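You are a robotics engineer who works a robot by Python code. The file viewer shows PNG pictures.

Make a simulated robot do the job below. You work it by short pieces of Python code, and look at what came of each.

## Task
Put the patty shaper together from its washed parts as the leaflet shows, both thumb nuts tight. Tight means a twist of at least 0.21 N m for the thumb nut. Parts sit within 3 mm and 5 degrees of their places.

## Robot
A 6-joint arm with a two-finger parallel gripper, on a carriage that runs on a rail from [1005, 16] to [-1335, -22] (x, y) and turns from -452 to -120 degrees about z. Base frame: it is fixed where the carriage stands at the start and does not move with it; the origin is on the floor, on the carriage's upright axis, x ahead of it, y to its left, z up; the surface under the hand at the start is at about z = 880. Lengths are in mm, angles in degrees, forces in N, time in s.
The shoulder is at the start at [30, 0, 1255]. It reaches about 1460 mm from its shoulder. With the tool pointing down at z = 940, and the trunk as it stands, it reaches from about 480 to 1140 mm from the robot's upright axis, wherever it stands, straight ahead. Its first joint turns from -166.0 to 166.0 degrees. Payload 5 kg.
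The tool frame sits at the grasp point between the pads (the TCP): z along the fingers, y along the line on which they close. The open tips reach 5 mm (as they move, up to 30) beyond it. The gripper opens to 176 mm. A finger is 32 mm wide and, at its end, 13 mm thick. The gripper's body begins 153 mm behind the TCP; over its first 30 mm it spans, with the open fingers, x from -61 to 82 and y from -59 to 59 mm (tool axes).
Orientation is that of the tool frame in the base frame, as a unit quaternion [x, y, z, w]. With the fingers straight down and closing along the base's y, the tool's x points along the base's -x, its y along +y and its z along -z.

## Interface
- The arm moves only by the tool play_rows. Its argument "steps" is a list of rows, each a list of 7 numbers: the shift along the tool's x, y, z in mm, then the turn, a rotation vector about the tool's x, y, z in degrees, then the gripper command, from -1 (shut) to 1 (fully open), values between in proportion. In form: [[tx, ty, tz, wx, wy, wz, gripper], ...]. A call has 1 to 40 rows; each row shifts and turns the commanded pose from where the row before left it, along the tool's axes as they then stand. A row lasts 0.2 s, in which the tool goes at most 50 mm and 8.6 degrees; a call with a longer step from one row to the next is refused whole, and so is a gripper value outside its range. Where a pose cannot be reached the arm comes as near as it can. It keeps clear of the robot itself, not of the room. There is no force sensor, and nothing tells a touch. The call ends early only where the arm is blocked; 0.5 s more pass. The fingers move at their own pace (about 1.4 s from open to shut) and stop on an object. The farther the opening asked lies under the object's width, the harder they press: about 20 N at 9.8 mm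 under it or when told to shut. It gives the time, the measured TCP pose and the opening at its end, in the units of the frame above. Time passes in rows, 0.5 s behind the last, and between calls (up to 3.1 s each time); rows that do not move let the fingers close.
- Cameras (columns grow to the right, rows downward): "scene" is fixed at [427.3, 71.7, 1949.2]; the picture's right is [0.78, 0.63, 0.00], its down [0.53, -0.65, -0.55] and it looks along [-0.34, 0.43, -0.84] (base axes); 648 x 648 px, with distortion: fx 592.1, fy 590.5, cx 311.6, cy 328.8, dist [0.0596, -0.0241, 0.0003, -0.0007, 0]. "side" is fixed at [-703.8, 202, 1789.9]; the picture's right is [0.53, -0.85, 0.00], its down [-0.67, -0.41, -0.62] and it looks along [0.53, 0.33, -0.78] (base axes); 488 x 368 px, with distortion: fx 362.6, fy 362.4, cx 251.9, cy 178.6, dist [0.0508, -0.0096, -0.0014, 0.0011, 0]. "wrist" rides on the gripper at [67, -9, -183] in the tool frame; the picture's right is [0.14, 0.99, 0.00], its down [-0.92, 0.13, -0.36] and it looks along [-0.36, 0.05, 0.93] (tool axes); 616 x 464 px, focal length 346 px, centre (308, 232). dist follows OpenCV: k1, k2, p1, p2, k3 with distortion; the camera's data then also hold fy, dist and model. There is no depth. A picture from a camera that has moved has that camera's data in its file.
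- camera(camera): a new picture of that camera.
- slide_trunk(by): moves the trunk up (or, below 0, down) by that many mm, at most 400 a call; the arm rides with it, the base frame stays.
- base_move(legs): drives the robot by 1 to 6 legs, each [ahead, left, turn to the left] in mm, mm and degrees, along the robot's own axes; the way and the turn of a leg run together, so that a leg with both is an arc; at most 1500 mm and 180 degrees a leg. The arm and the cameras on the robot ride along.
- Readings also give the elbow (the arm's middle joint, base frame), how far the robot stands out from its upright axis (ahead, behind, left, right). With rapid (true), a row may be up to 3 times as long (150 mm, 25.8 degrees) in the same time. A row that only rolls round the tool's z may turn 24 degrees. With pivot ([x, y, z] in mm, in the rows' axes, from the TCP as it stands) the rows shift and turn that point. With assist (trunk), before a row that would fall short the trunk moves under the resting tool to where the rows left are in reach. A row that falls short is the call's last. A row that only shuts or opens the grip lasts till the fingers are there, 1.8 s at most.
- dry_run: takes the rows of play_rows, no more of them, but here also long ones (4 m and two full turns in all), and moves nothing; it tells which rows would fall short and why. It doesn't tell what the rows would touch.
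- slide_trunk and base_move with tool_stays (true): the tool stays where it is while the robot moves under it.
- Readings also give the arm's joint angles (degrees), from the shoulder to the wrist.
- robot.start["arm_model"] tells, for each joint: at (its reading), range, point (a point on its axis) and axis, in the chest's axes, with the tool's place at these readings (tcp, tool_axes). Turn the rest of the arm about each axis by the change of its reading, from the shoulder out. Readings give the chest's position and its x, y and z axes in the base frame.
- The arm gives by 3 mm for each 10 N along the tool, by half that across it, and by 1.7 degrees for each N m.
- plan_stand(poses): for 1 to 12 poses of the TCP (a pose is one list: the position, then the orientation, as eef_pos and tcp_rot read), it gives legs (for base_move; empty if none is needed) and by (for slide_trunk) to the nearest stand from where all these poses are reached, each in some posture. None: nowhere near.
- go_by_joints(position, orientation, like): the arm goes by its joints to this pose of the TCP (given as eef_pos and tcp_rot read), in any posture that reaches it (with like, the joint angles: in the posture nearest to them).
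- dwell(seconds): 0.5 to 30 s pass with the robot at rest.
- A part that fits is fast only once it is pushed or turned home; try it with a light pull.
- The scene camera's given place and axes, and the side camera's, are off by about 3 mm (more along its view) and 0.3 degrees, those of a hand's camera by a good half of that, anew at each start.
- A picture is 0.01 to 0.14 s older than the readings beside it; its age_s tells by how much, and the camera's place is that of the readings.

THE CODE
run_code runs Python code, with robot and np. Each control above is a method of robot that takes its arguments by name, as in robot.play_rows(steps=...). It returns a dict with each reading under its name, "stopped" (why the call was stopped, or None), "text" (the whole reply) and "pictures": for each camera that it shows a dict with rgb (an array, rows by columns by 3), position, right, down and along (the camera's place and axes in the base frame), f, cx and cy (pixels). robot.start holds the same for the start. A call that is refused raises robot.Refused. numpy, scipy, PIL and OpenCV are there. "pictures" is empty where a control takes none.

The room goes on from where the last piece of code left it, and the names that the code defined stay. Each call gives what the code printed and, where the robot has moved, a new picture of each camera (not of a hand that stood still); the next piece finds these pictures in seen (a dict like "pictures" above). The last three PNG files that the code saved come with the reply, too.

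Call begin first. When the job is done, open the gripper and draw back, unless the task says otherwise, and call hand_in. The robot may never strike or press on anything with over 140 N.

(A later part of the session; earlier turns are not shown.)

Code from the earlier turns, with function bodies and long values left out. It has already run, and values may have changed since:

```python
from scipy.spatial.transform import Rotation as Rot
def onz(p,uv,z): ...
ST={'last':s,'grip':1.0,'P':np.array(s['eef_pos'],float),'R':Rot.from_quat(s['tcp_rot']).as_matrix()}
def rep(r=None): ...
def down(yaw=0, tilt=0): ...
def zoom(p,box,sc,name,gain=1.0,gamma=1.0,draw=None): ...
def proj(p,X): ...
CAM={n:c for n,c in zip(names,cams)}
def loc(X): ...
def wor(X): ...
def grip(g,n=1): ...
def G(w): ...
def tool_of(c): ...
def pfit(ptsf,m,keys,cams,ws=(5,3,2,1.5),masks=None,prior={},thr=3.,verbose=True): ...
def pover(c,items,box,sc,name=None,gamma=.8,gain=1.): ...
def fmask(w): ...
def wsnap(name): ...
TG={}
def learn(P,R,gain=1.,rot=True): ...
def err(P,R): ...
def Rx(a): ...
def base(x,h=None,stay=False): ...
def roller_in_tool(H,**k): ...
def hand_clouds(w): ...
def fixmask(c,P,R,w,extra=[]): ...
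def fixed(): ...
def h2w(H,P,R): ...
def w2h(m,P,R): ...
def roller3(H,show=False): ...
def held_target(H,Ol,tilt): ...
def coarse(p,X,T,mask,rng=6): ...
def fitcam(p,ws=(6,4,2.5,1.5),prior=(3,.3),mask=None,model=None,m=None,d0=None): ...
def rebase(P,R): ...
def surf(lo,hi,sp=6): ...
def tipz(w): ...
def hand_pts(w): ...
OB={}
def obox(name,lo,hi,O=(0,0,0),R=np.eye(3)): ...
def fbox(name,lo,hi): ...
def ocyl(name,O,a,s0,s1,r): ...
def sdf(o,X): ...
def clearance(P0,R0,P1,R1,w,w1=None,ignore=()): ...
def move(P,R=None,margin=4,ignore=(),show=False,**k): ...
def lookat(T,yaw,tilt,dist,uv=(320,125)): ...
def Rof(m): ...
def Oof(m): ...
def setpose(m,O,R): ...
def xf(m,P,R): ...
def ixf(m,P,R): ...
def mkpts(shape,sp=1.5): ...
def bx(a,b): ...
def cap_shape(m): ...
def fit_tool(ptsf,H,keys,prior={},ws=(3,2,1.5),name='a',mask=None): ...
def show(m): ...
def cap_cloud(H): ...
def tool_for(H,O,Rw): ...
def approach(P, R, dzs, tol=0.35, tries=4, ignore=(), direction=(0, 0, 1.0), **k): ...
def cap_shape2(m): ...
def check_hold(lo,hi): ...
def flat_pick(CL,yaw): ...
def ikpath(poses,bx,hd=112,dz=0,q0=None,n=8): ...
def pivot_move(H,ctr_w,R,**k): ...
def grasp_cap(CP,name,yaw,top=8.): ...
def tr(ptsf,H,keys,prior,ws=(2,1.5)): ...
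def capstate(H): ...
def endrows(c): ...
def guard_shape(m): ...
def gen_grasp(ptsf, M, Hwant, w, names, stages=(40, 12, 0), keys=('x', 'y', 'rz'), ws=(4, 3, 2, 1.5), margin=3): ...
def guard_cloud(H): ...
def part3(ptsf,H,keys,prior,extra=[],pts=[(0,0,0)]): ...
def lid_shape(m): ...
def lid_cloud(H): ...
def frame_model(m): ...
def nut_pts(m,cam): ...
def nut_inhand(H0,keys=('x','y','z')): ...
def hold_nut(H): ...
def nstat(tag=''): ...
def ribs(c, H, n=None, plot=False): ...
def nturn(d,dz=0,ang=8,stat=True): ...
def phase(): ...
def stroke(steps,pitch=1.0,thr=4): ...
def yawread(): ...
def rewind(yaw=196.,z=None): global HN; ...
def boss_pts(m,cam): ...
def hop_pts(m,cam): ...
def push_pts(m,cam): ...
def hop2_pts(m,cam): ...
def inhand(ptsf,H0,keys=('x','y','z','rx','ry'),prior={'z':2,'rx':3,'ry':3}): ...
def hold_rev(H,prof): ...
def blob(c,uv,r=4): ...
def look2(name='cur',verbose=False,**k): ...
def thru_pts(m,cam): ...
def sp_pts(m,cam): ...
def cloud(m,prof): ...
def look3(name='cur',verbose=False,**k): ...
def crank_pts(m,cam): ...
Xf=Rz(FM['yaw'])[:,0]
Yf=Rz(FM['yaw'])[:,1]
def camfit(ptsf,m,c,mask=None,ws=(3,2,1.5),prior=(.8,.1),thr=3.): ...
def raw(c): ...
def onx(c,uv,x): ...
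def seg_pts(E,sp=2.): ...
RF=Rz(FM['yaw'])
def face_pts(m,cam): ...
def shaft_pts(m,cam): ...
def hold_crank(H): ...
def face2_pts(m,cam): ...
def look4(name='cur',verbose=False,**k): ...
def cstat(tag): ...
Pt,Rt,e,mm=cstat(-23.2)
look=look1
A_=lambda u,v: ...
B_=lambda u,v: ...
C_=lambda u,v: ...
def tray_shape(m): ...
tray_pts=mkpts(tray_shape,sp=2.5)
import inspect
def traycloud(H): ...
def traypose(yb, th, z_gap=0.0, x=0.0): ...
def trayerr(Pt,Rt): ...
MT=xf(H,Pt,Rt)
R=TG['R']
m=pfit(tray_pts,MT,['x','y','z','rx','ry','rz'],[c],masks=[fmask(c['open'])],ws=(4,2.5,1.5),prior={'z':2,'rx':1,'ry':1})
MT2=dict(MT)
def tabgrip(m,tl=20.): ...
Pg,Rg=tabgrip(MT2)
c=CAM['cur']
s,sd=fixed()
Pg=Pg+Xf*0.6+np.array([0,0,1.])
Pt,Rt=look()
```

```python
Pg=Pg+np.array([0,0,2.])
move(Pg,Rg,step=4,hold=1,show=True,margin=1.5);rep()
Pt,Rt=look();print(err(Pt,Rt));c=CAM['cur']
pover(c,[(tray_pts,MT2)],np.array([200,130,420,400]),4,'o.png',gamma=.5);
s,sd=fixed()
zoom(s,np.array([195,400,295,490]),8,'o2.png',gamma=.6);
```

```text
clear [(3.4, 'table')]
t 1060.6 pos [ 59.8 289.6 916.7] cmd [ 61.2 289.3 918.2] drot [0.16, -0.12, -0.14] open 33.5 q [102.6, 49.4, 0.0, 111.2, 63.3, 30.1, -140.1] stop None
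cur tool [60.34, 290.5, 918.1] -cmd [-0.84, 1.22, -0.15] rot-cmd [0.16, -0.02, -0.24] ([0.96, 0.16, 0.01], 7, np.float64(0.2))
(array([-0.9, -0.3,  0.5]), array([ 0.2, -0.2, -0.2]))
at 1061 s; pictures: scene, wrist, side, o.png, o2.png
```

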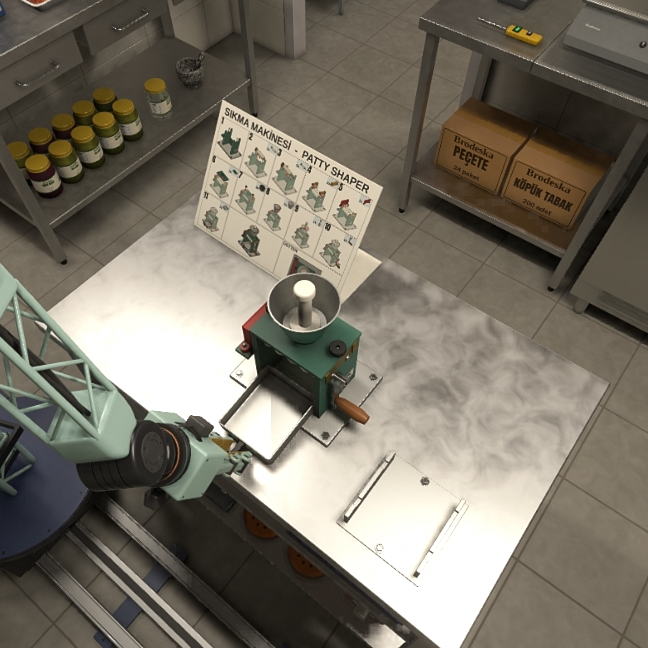

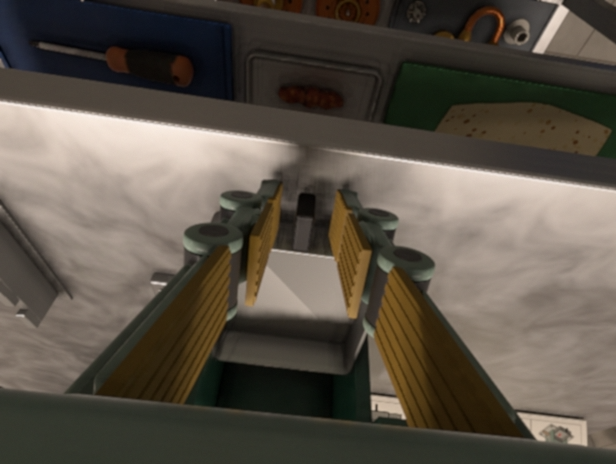

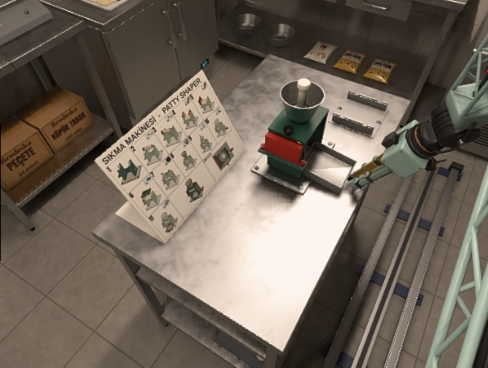

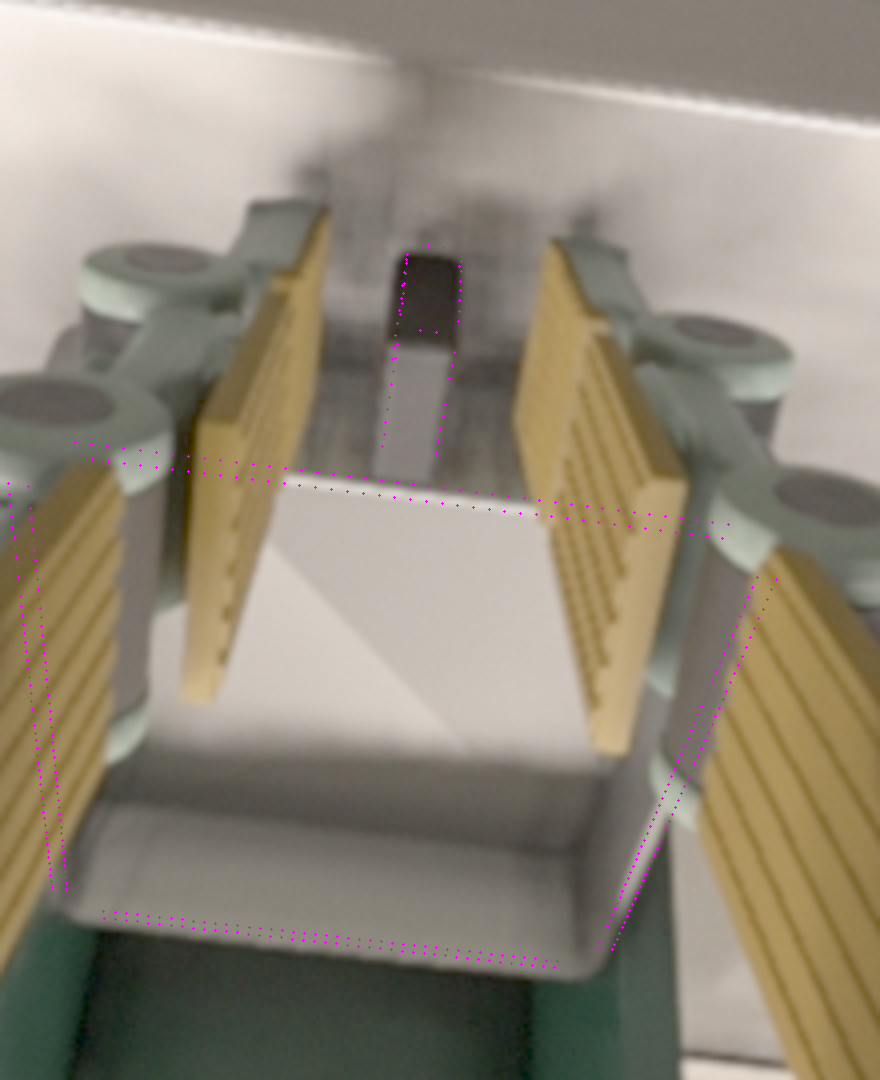

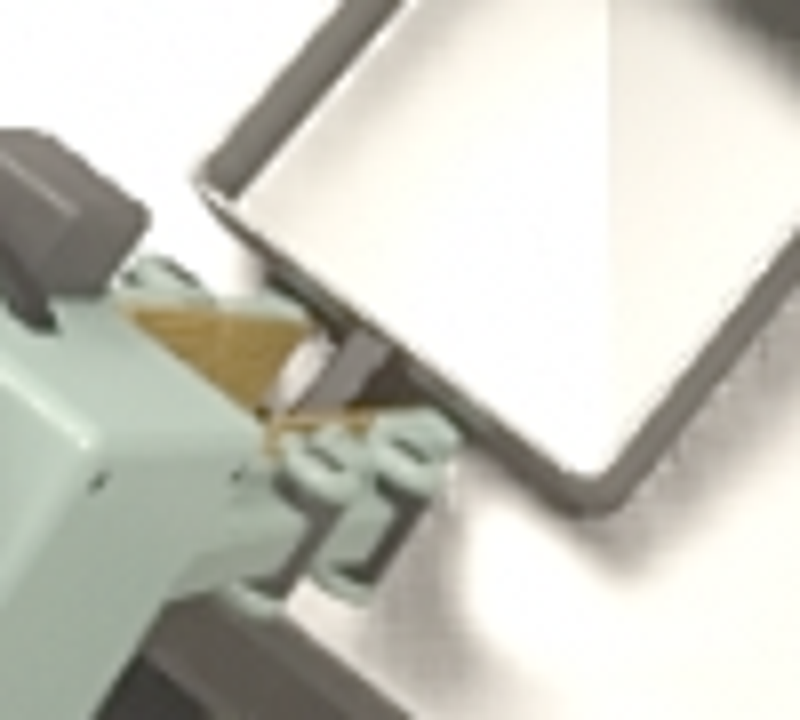

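```python
move(TG['P']+Xf*1.2+Yf*1.0,hold=1,margin=1.5);rep()
print(grip(G(14),3),grip(-1,3));rep()
Pt,Rt=look();print(err(Pt,Rt));c=CAM['cur']
pover(c,[(tray_pts,MT2)],np.array([200,130,420,400]),4,'o.png',gamma=.5);
s,sd=fixed()
zoom(s,np.array([195,360,335,490]),7,'o2.png',gamma=.6);
```

```text
t 1061.0 pos [ 61.  289.7 917.6] cmd [ 62.4 290.3 918.2] drot [0.08, -0.04, -0.12] open 33.5 q [102.5, 49.4, 0.0, 111.0, 62.9, 30.2, -139.7] stop None
13.6 12.1
t 1063.2 pos [ 61.  289.6 917.7] cmd [ 62.4 290.3 918.2] drot [0.08, -0.04, -0.12] open 12.1 q [102.5, 49.4, 0.0, 111.0, 63.0, 30.2, -139.7] stop None
cur tool [62.01, 291.39, 917.78] -cmd [-0.36, 1.1, -0.47] rot-cmd [0.09, -0.09, -0.22] ([-0.03, -0.0, -0.0], 3, np.float64(0.08))
(array([-0.4, -0.4,  0.2]), array([ 0.2, -0.3, -0.2]))
at 1063 s; pictures: scene, wrist, side, o.png, o2.png
```

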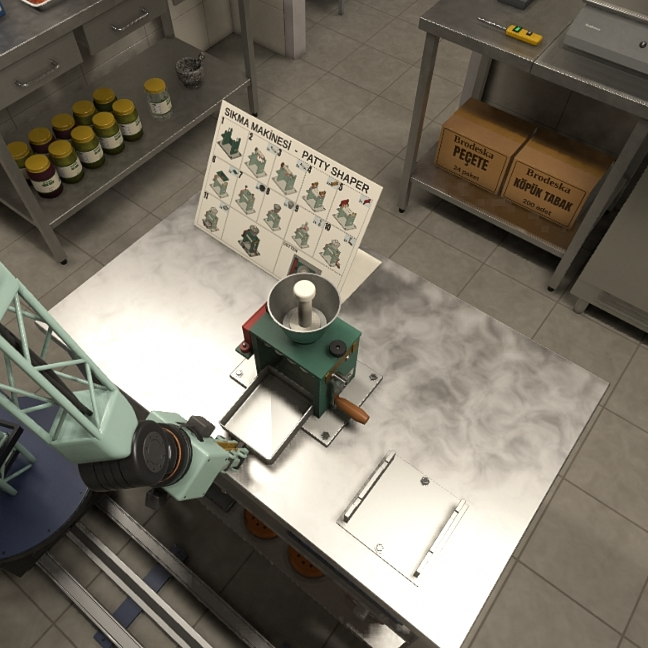

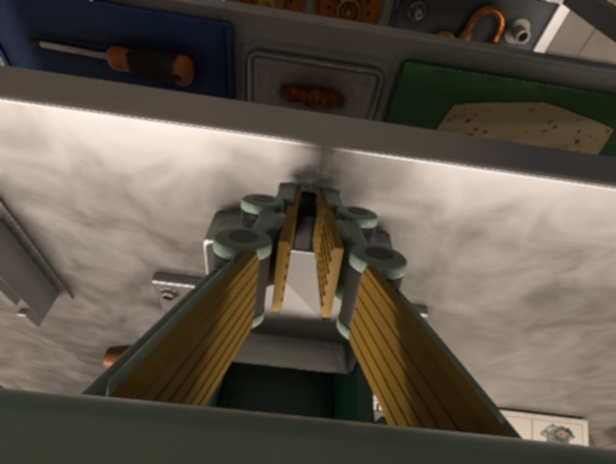

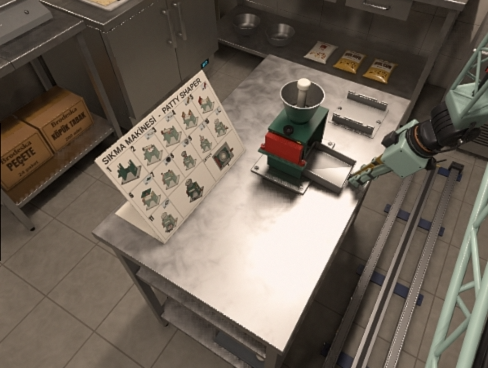

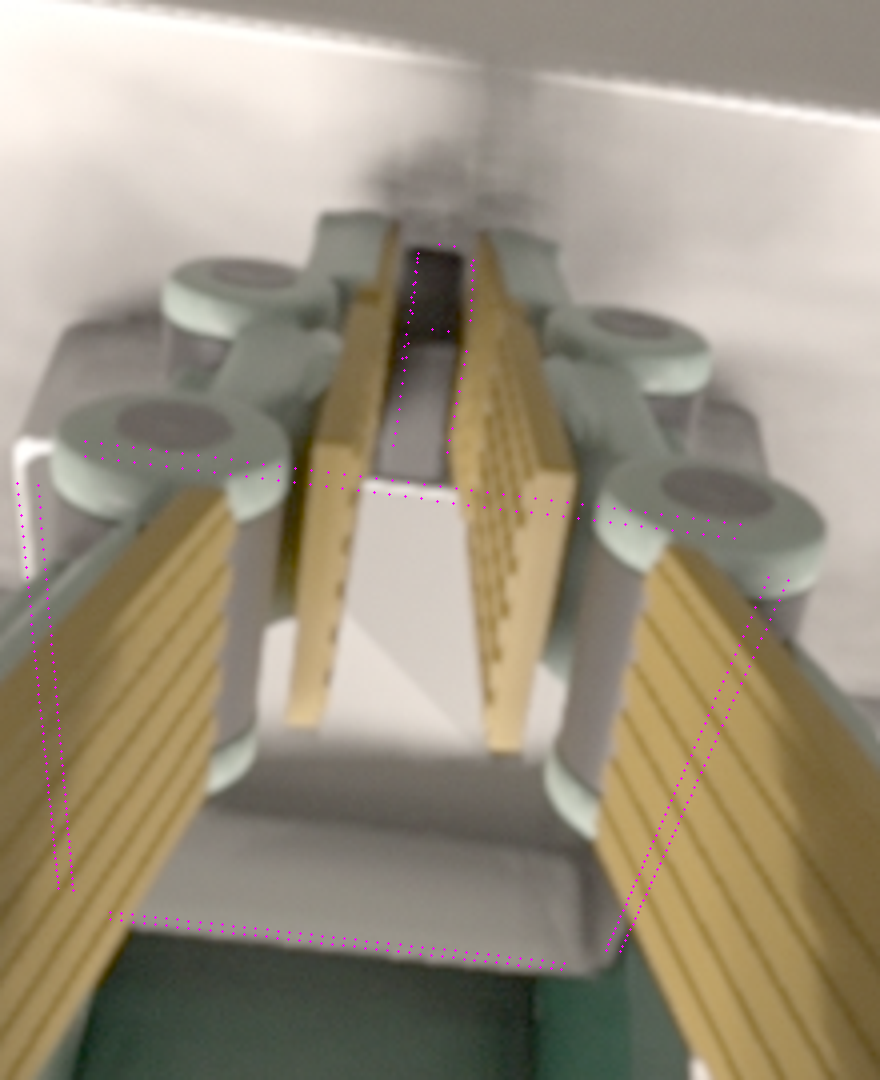

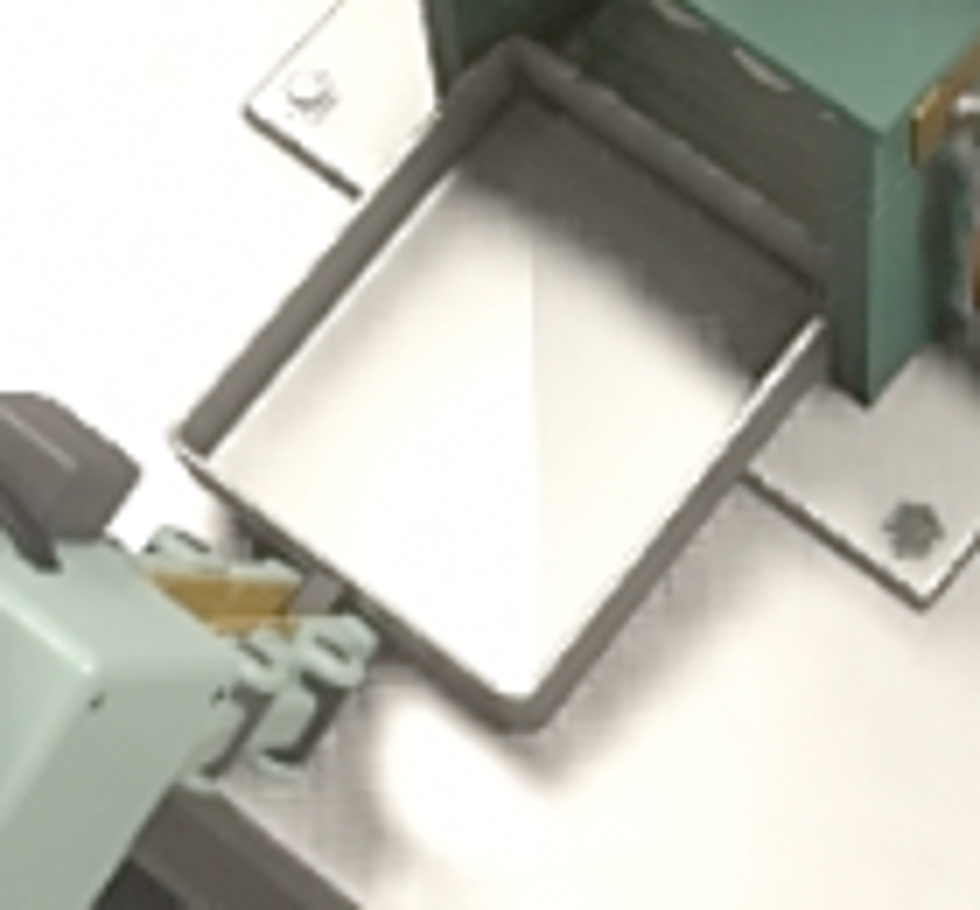

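```python
E=wor([0,-93,890.9]);Q=Rot.from_rotvec(-Xf*np.radians(6.8)).as_matrix()
P0,R0=TG['P'].copy(),TG['R'].copy()
P1=E+Q@(P0-E)+np.array([0,0,.5]);R1=Q@R0
print(loc(P0),loc(P1),np.degrees(np.arcsin(R1[:,2]@Yf)))
HT=ixf(MT2,P0,R0)
print(show(xf(HT,P1,R1)),loc(Oof(xf(HT,P1,R1))))
print(clearance(P1,R1,P1+Yf*92,R1,12.,34.)[:5])
move(P1,R1,step=3,ang=1.5,hold=1,margin=1.5);check_hold(9,15);rep()
P1[:]=P1-Xf*(loc(P1)[0]-0.8)
move(P1+Yf*40,R1,step=5,hold=1,margin=1.5);check_hold(9,15);rep()
Pt,Rt=look();print(err(Pt,Rt));c=CAM['cur']
mm=xf(HT,Pt,Rt)
pover(c,[(tray_pts,mm)],np.array([160,130,460,410]),3,'o.png',gamma=.5);
s,sd=fixed()
pover(s,[(tray_pts,mm)],np.array([205,345,345,475]),7,'o2.png',gamma=.6);
```

```text
[   1.5 -219.4  917.6] [   1.5 -215.4  932.9] 20.055262943204973
([58.66, 397.85, 926.37], [-0.16, -0.05, 91.08]) [  -0.4 -113.3  926.4]
[(19.2, 'table'), (20.4, 'base'), (30.8, 'hopper'), (49.0, 'hopper2'), (50.6, 'wallR')]
t 1064.8 pos [ 60.7 294.4 932.4] cmd [ 62.3 294.3 933.5] drot [-0.25, 0.0, -0.12] open 12.1 q [99.2, 47.2, 0.0, 110.1, 48.4, 26.2, -122.5] stop None
t 1067.1 pos [ 60.9 334.7 933.3] cmd [ 60.9 334.3 933.5] drot [-0.25, 0.0, -0.12] open 12.1 q [96.2, 47.6, 0.0, 108.8, 48.2, 25.9, -119.3] stop None
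code34:23: RuntimeWarning: Mean of empty slice.
  g=np.linalg.norm(gx[i,j]*n[:,:1]+gy[i,j]*n[:,1:],axis=1);sc=np.log1p(g/2).mean()*(1-.001*(du*du+dv*dv))
numpy/_core/_methods.py:144: RuntimeWarning: invalid value encountered in scalar divide
  ret = ret.dtype.type(ret / rcount)
numpy/_core/fromnumeric.py:3860: RuntimeWarning: Mean of empty slice.
  return _methods._mean(a, axis=axis, dtype=dtype,
code15:53: RuntimeWarning: invalid value encountered in cast
  ii=np.clip(uv.astype(int),0,[Wd-1,H-1]);ok&=mask[ii[:,1],ii[:,0]]==0
Traceback (most recent call last):
  File "code192", line 11, in <module>
    Pt,Rt=look();print(err(Pt,Rt));c=CAM['cur']
          ~~~~^^
  File "code34", line 35, in look
    d,n,e=fitcam(c,ws=ws,prior=prior,mask=wmask(c));c=adj(c,d);CAM[name]=c
          ~~~~~~^^^^^^^^^^^^^^^^^^^^^^^^^^^^^^^^^^^
  File "code34", line 31, in fitcam
    return _fitcam(p,tuple(w for w in ws if w<=3),prior,mask,model,m,[-du*Z/p['f'],-dv*Z/p['f'],0,0,0,0])
  File "code17", line 29, in fitcam
    d=least_squares(f,d).x
      ~~~~~~~~~~~~~^^^^^
ValueError: Initial guess is outside of provided bounds
at 1067 s; pictures: scene, wrist, side
```

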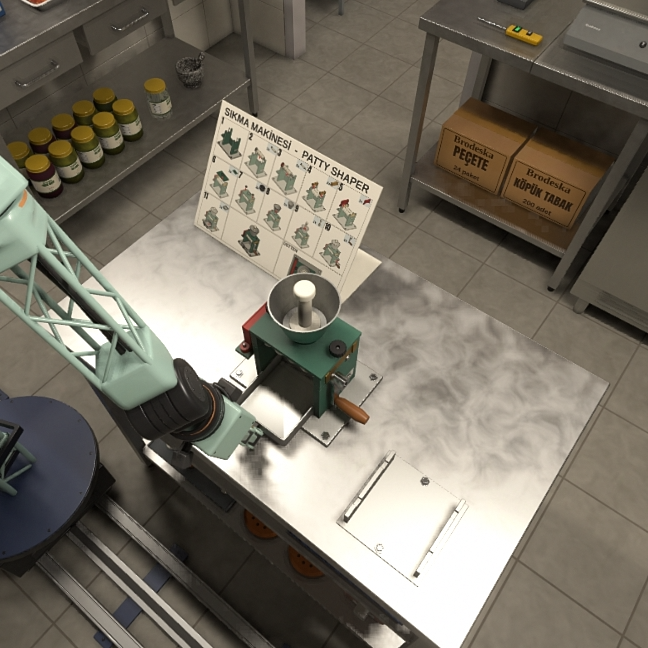

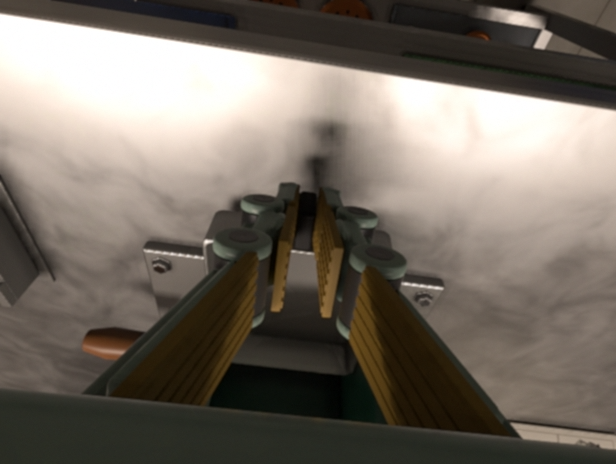

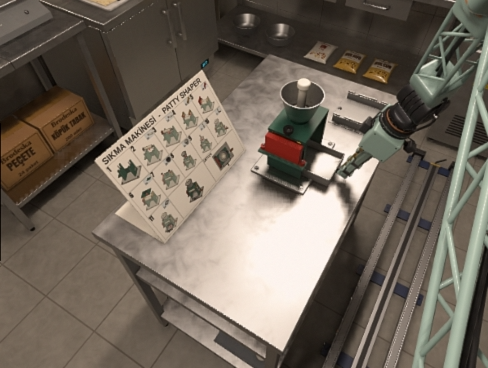

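```python
def gap():
    L=ST['last'];d=np.array(L['eef_pos'])-ST['P'];r=Rot.from_matrix(Rot.from_quat(L['tcp_rot']).as_matrix()@ST['R'].T).as_rotvec(degrees=True)
    return np.round(RF.T@d,1),np.round(r,2),L['opening']
c0=wsnap('tb0')
for s_ in (60,74,79,82,85):
    move(P1+Yf*s_,R1,step=5,hold=1,margin=1.5);check_hold(9,15);g=gap();print(s_,np.round(loc(TG['P']),1),g)
    if g[0][1]<-2.2: break
c=wsnap('tb1');Pt,Rt=tool_of(c)
mm=xf(HT,Pt,Rt);print(loc(Oof(mm)))
pover(c,[(tray_pts,mm)],np.array([130,130,490,410]),3,'o.png',gamma=.5);
s,sd=fixed()
pover(s,[(tray_pts,mm)],np.array([215,330,355,460]),7,'o2.png',gamma=.6);
```

```text
60 [   0.8 -155.4  932.9] (array([-1.6,  0.8, -0.4]), array([-0.6, -0. , -0. ]), 12.1)
74 [   0.8 -141.4  932.9] (array([-2.2, -0.9,  0.5]), array([-0.6, -0. , -0. ]), 12.1)
79 [   0.8 -136.4  932.9] (array([-1.6,  0. ,  0.6]), array([-0.6, -0. ,  0. ]), 12.1)
82 [   0.8 -133.4  932.9] (array([-0.7,  1.9,  0.2]), array([-0.6, -0. , -0. ]), 12.1)
85 [   0.8 -130.4  932.9] (array([-2.4,  0.1, -0.3]), array([-0.6, -0. , -0. ]), 12.1)
[ -1.9 -27.9 926.7]
at 1072 s; pictures: scene, wrist, side, o.png, o2.png
```

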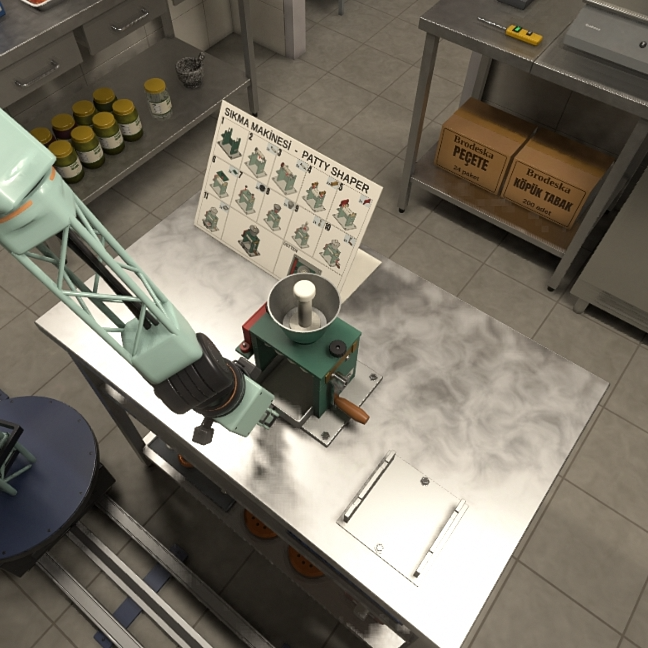

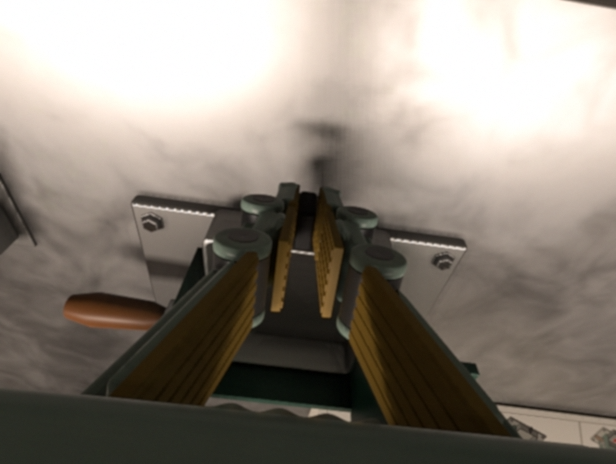

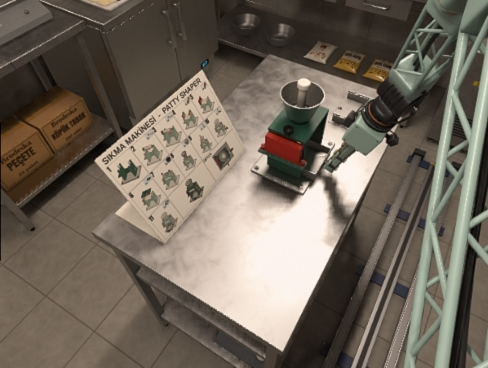

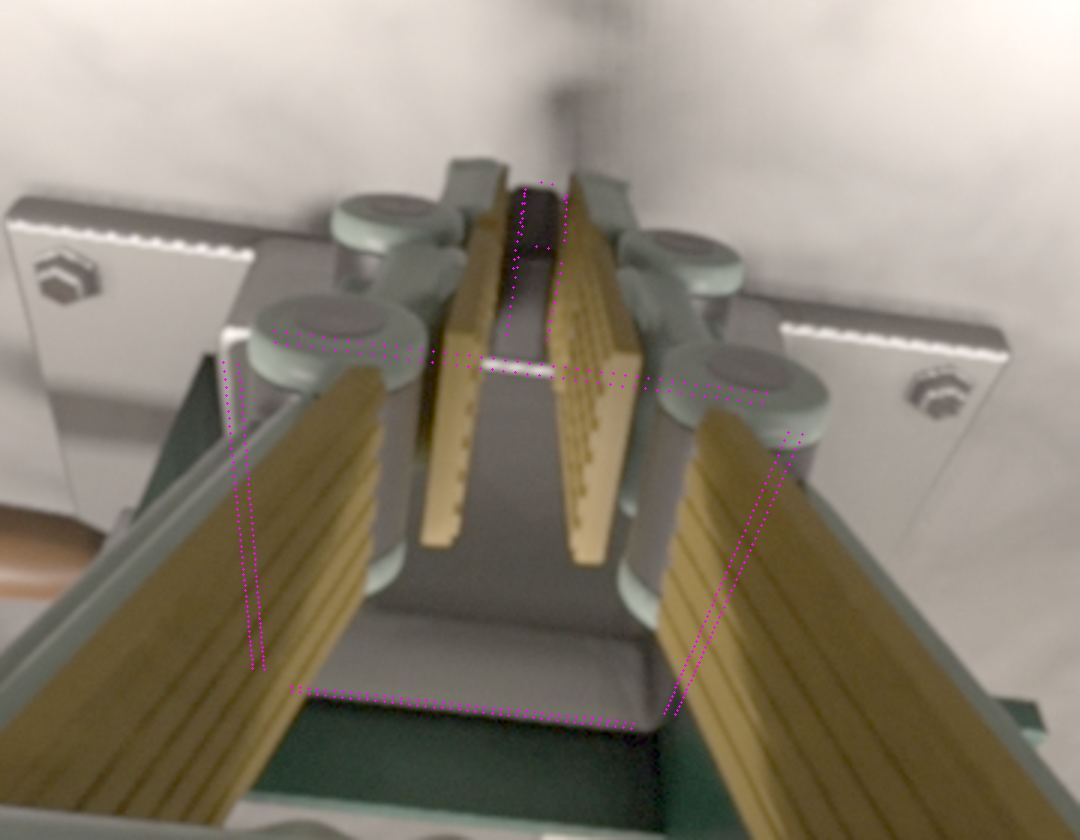

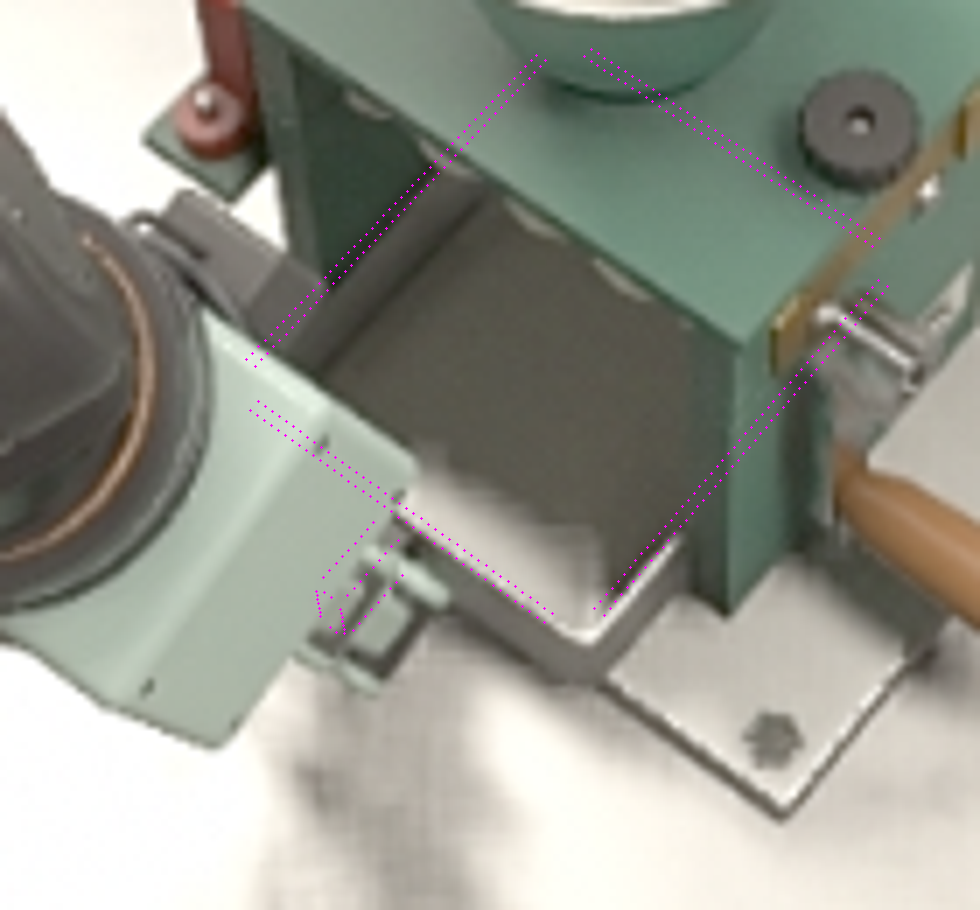

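```python
import cv2
def track(ca,cb,uv,h=11,srch=16):
    A=cv2.cvtColor(ca['rgb'],cv2.COLOR_RGB2GRAY).astype(np.float32);B=cv2.cvtColor(cb['rgb'],cv2.COLOR_RGB2GRAY).astype(np.float32)
    u,v=map(int,uv);T=cv2.resize(A[v-h:v+h+1,u-h:u+h+1],None,fx=6,fy=6,interpolation=cv2.INTER_CUBIC)
    S=cv2.resize(B[v-h-srch:v+h+srch+1,u-h-srch:u+h+srch+1],None,fx=6,fy=6,interpolation=cv2.INTER_CUBIC)
    r=cv2.matchTemplate(S,T,cv2.TM_CCOEFF_NORMED);j,i=np.unravel_index(r.argmax(),r.shape)
    return np.array([i/6-srch,j/6-srch])
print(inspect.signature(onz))
cref=CAM['tb1']
def travel(c):
    out=[]
    for uv in ((152,222),(443,261)):
        d=track(cref,c,uv);a=onz(cref,np.array(uv,float),895.);b=onz(cref,np.array(uv)+d,895.);out.append(RF.T@(a-b))
    return np.round(np.mean(out,0)[:2],2),np.round(track(cref,c,(208,241),6,5),2),np.round(track(cref,c,(302,252),5,5),2)
for s_ in (87,89,91):
    move(P1+Yf*s_,R1,step=5,hold=1,margin=1.5);check_hold(9,15);c=wsnap('tb%d'%s_);t=travel(c);print(s_,gap(),t)
    if t[0][1]<s_-85-2: break
```

```text
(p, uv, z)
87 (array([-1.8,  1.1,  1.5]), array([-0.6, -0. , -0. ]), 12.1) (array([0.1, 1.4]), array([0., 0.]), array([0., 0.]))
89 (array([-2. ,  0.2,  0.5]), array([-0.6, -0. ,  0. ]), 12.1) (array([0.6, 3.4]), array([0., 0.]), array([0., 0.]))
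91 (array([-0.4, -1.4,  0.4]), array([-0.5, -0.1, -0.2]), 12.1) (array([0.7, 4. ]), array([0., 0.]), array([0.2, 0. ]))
at 1073 s; pictures: scene, wrist, side
```

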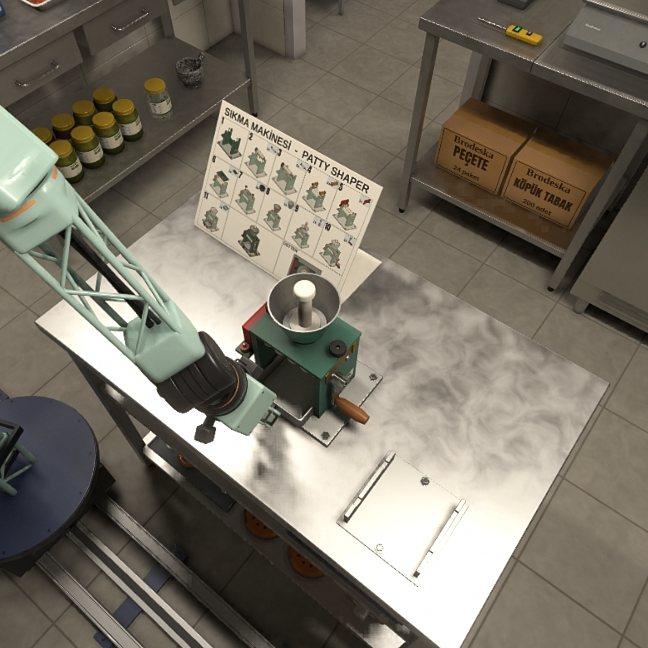

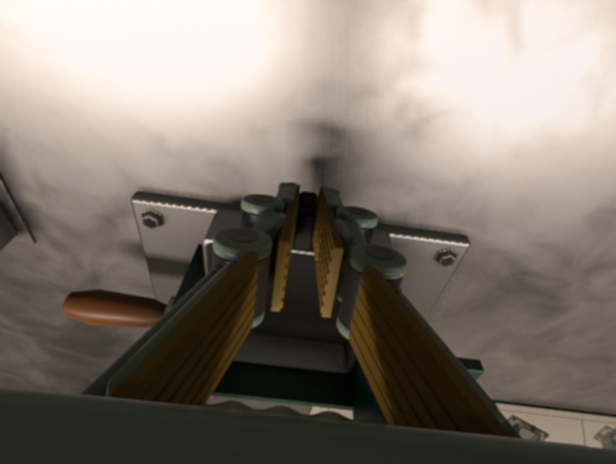

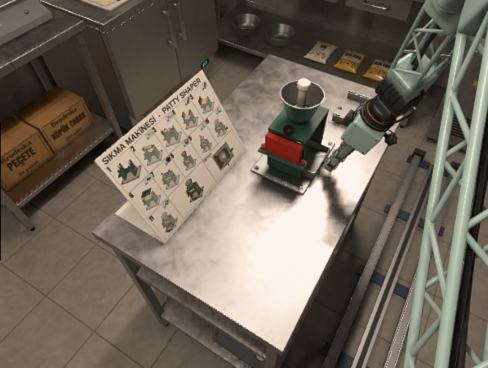

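```python
for s_ in (92.5,94):
    move(P1+Yf*s_,R1,step=5,hold=2,margin=1.5);check_hold(9,15);c=wsnap('tb%d'%s_);t=travel(c);print(s_,gap(),t)
c=wsnap('a');zoom(c,np.array([120,170,490,410]),3,'o.png',gamma=.5);
```

```text
92.5 (array([-0.3, -2.8,  0.4]), array([-0.6,  0.2, -0.1]), 12.1) (array([0.6, 4. ]), array([0., 0.]), array([0.2, 0. ]))
94 (array([-0.6, -4.2,  0.4]), array([-0.7,  0.1, -0.2]), 12.1) (array([0.3, 4.2]), array([0., 0.]), array([0.5, 0.2]))
at 1075 s; pictures: scene, wrist, side, o.png
```

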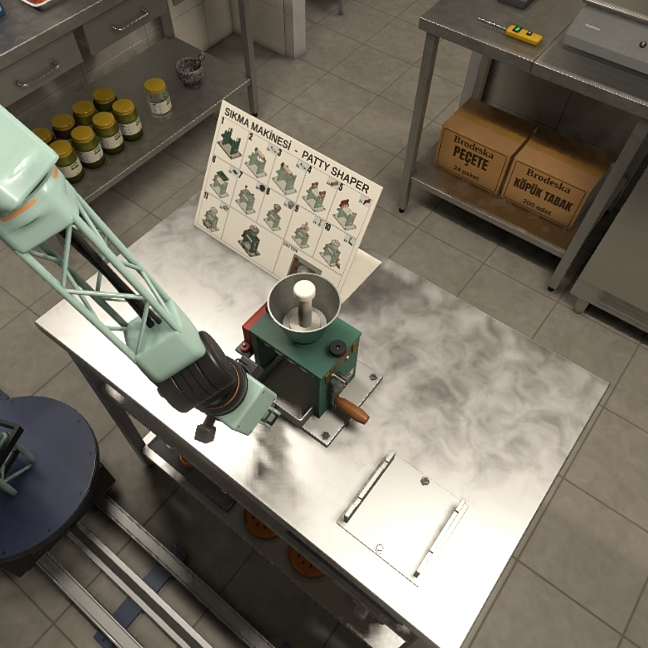

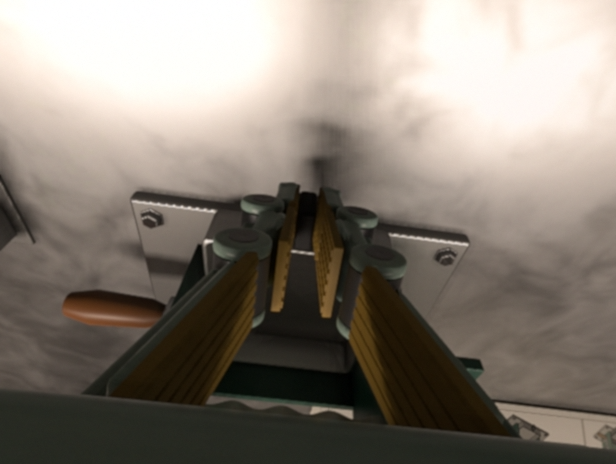

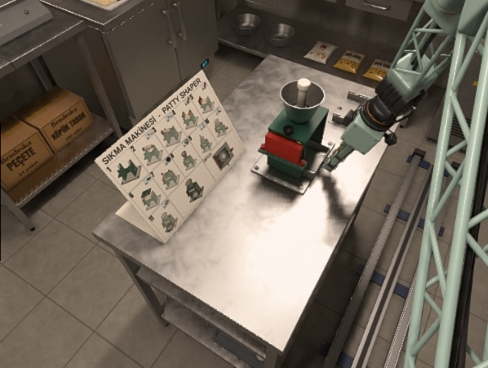

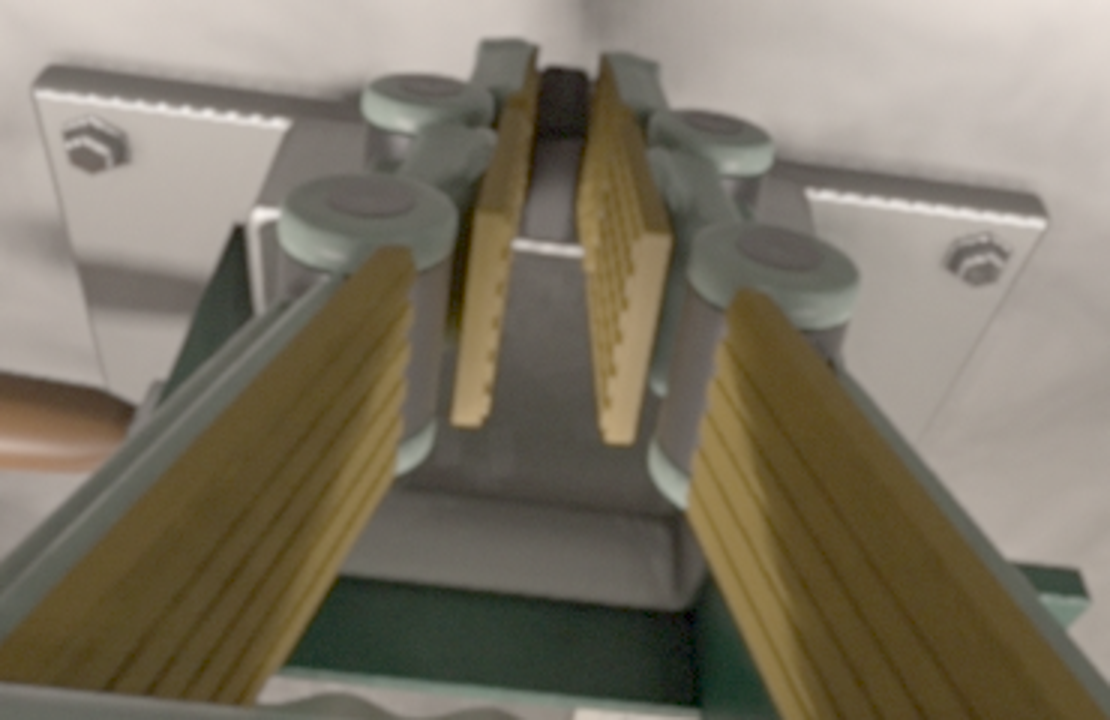

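```python
for s_ in (90,88.7,87.5):
    move(P1+Yf*s_,R1,step=5,hold=1,margin=1.5);check_hold(9,15);c=wsnap('a');t=travel(c);print(s_,gap(),t)
for s_ in (90,92):
    move(P1+Yf*s_,R1,step=5,hold=1,margin=1.5);check_hold(9,15);c=wsnap('a');t=travel(c);print(s_,gap(),t)
```

```text
90 (array([-0.6, -0.2,  0.4]), array([-0.6,  0.2, -0.1]), 12.1) (array([0.3, 4.1]), array([ 0. , -0.2]), array([0.3, 0. ]))
88.7 (array([0.4, 1.4, 1.4]), array([-0.3,  0.1,  0.1]), 12.1) (array([0.7, 3.6]), array([ 0. , -0.2]), array([0.3, 0. ]))
87.5 (array([-0.5,  1.4,  1.2]), array([-0.5,  0.1, -0. ]), 12.1) (array([1.4, 2.7]), array([ 0. , -0.2]), array([0.3, 0. ]))
90 (array([ 0.4, -0.9, -0. ]), array([-0.5, -0.1, -0.2]), 12.1) (array([1.2, 4.2]), array([ 0.2, -0.2]), array([0.5, 0. ]))
92 (array([ 0.1, -2.8, -0. ]), array([-0.4,  0. , -0.3]), 12.1) (array([0.9, 4.4]), array([ 0.2, -0.2]), array([0.5, 0. ]))
at 1077 s; pictures: scene, wrist, side
```

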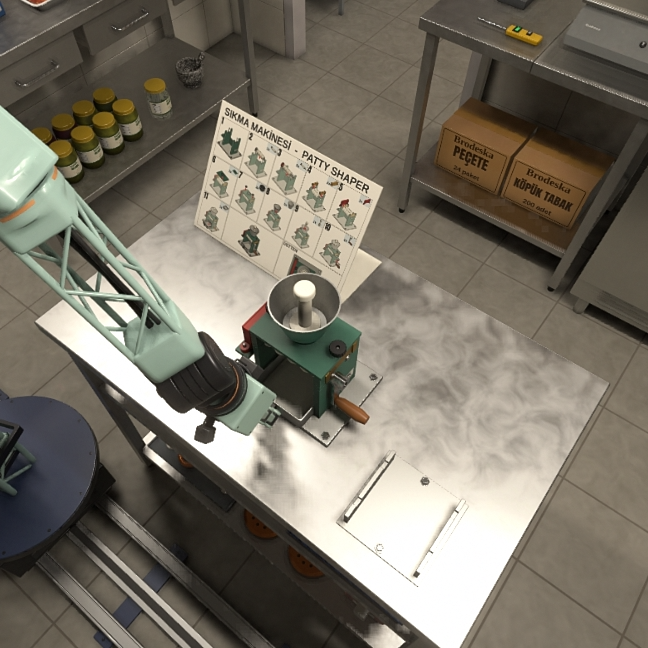

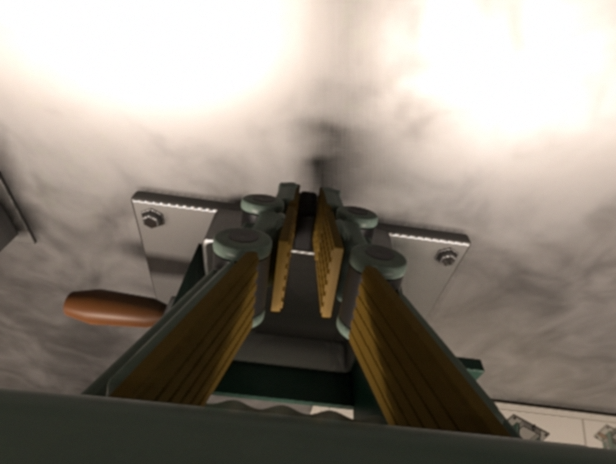

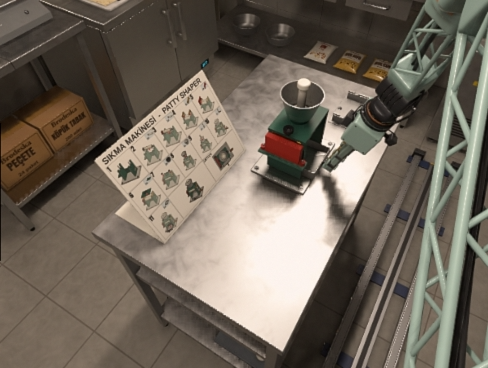

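```python
move(P1+Yf*90.5-Xf*.3,R1,hold=1,margin=1.5)
print(grip(G(18),2),grip(G(40),2))
move(TG['P']-R1[:,2]*35-Yf*4,R1,step=8,show=True)
grip(G(140),2)
move(wor([0,-190,1000]),down(91,30),step=15,ang=4,hold=1,show=True);rep()
Pt,Rt=look();c=CAM['cur']
MTf=xf(HT,P1+Yf*89.3,R1)
print(loc(Oof(MTf)),show(MTf))
pover(c,[(tray_pts,MTf)],np.array([150,130,470,400]),3,'o.png',gamma=.5);
s,sd=fixed()
pover(s,[(tray_pts,MTf)],np.array([215,330,355,460]),7,'o2.png',gamma=.6);
```

```text
17.7 39.7
clear [(19.0, 'table'), (20.8, 'base'), (32.3, 'hopper'), (50.2, 'hopper2')]
clear [(48.0, 'ledge'), (52.0, 'guard'), (54.4, 'hopper'), (59.0, 'pinF')]
t 1084.4 pos [  59.5  320.2 1001.5] cmd [  60.4  319.7 1000.6] drot [-0.14, -0.11, 0.38] open 139.8 q [101.4, 43.7, 0.0, 110.5, 58.7, 35.2, -132.5] stop None
cur tool [60.38, 320.13, 999.98] -cmd [0.02, 0.44, -0.65] rot-cmd [-0.14, 0.02, 0.26] ([-0.53, -0.43, -0.47], 186, np.float64(0.36))
[ -1.1 -24.  926.4] ([56.41, 487.13, 926.37], [-0.16, -0.05, 91.08])
at 1084 s; pictures: scene, wrist, side, o.png, o2.png
```

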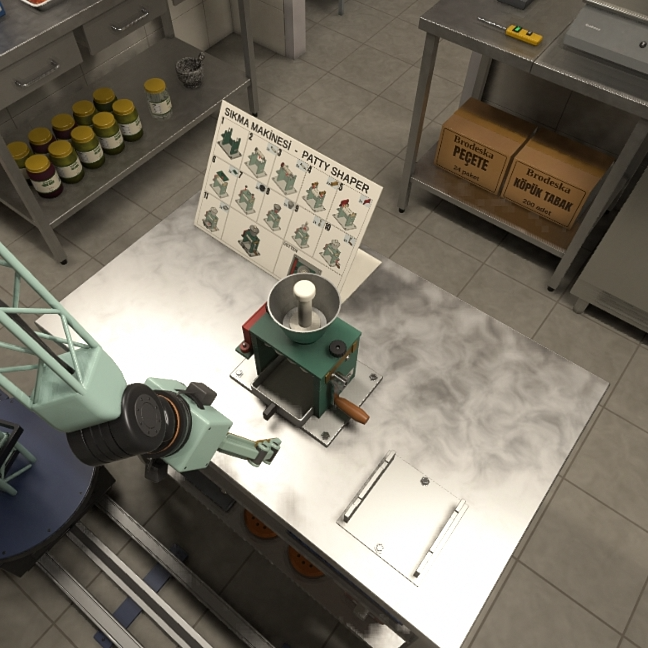

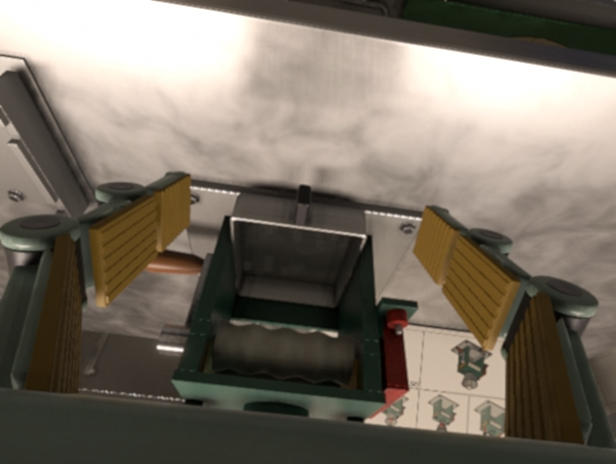

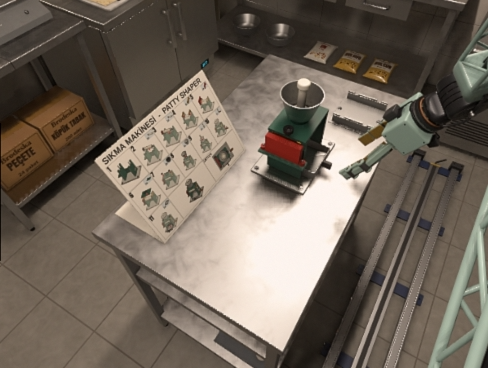

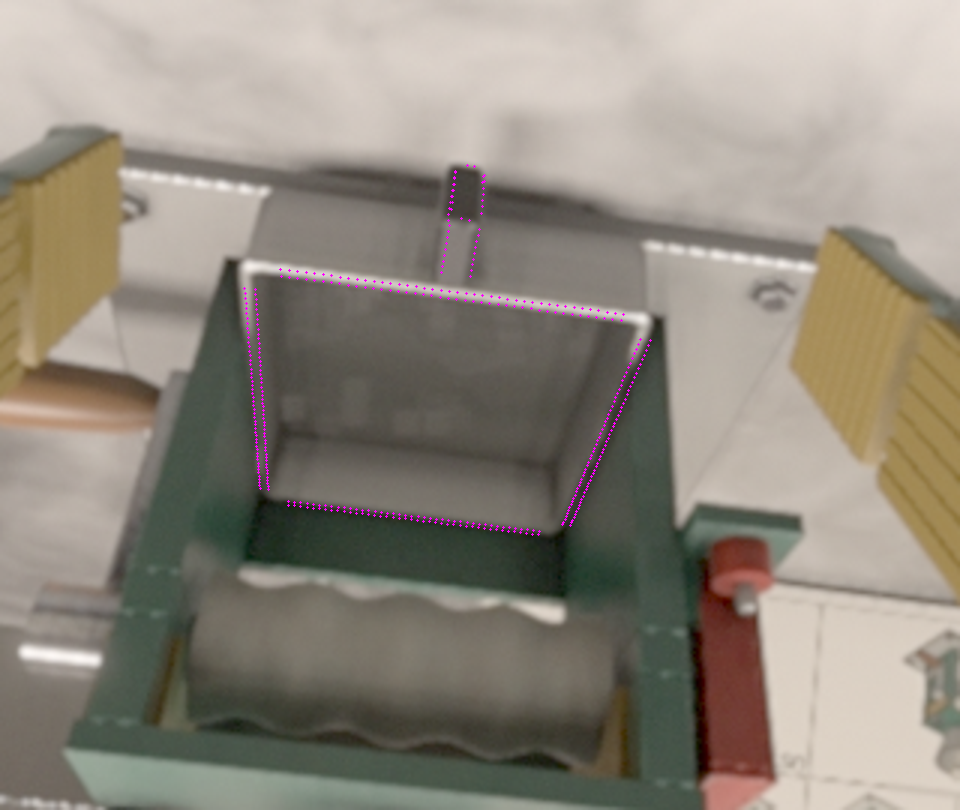

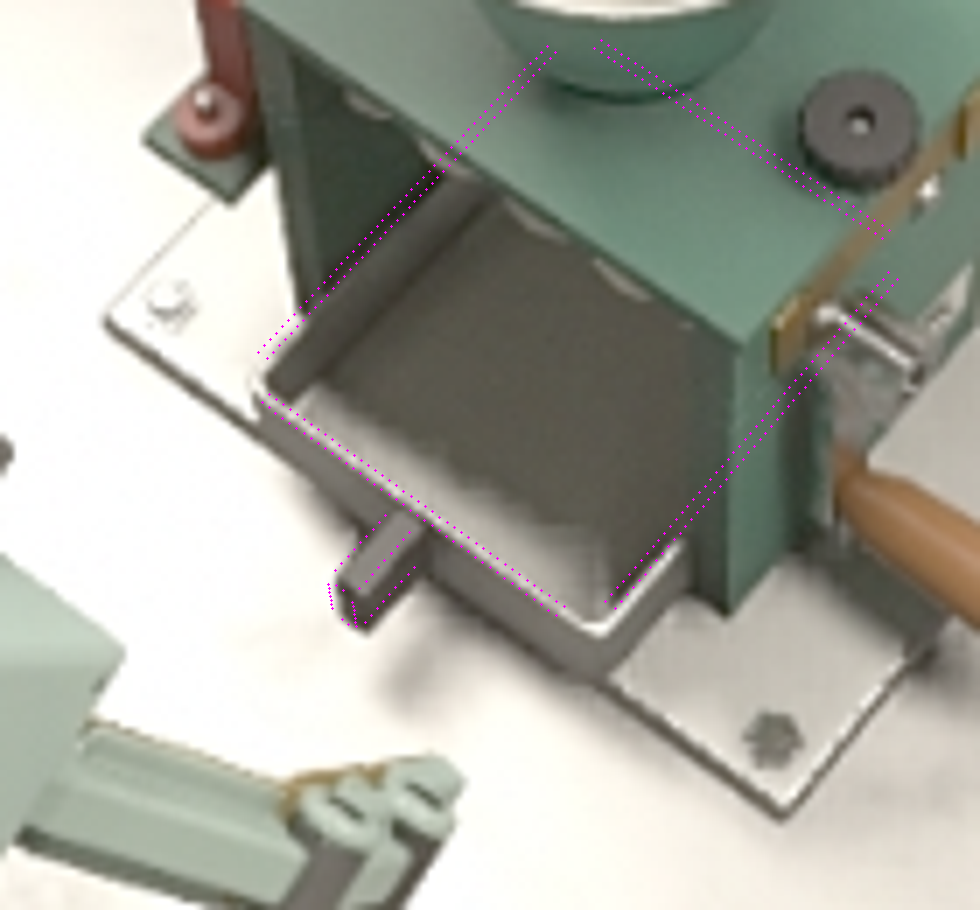

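```python
m=pfit(tray_pts,MTf,['x','y','z','rx','ry','rz'],[c],masks=[fmask(c['open'])],ws=(2,1.5),prior={'z':1,'rx':1,'ry':1})
print(show(m),loc(Oof(m)))
T=np.array([-55,705,925.])
res=[]
for k,cc in CAM.items():
    try:
        uv=proj(cc,T[None])[0];d=(T-cc['position'])@np.array(cc['along'])
        h,w=cc['rgb'].shape[:2]
        if d>0 and 0<uv[0]<w and 0<uv[1]<h: res.append((round(d/cc['f'],2),k,np.round(uv).tolist()))
    except Exception as e: pass
print(sorted(res)[:12])
print(OB['leaflet'],OB['leaflet2'])
```

```text
{'x': 56.59, 'y': 482.91, 'z': 928.42, 'rx': 0.94, 'ry': 0.31, 'rz': 0.88} n 342 med 0.37
([56.59, 482.91, 928.42], [0.78, 0.25, 91.96]) [ -1.  -28.2 928.4]
[(np.float64(0.92), 'F7', [537.0, 89.0]), (np.float64(0.92), 'n_top', [577.0, 323.0]), (np.float64(1.0), 'F0', [505.0, 77.0]), (np.float64(1.09), 'C0', [615.0, 462.0]), (np.float64(1.16), 't', [486.0, 88.0]), (np.float64(1.18), 'F2', [138.0, 235.0]), (np.float64(1.2), 'F6', [477.0, 290.0]), (np.float64(1.21), 'a', [363.0, 434.0]), (np.float64(1.21), 'tb1', [361.0, 436.0]), (np.float64(1.21), 'tb89', [360.0, 434.0]), (np.float64(1.21), 'tb91', [363.0, 436.0]), (np.float64(1.21), 'tb92', [363.0, 435.0])]
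('b', array([-210.,  153.,   -5.]), array([218., 153.,   7.]), array([  0., 675., 880.]), array([[ 1. ,  0. ,  0. ],
       [ 0. ,  0.5, -0.9],
       [ 0. ,  0.9,  0.5]])) ('b', array([-210.,  766.,  877.]), array([218.,  94.,   7.]), array([0., 0., 0.]), array([[1., 0., 0.],
       [0., 1., 0.],
       [0., 0., 1.]]))
at 1084 s; pictures: none, as the robot has not moved
```

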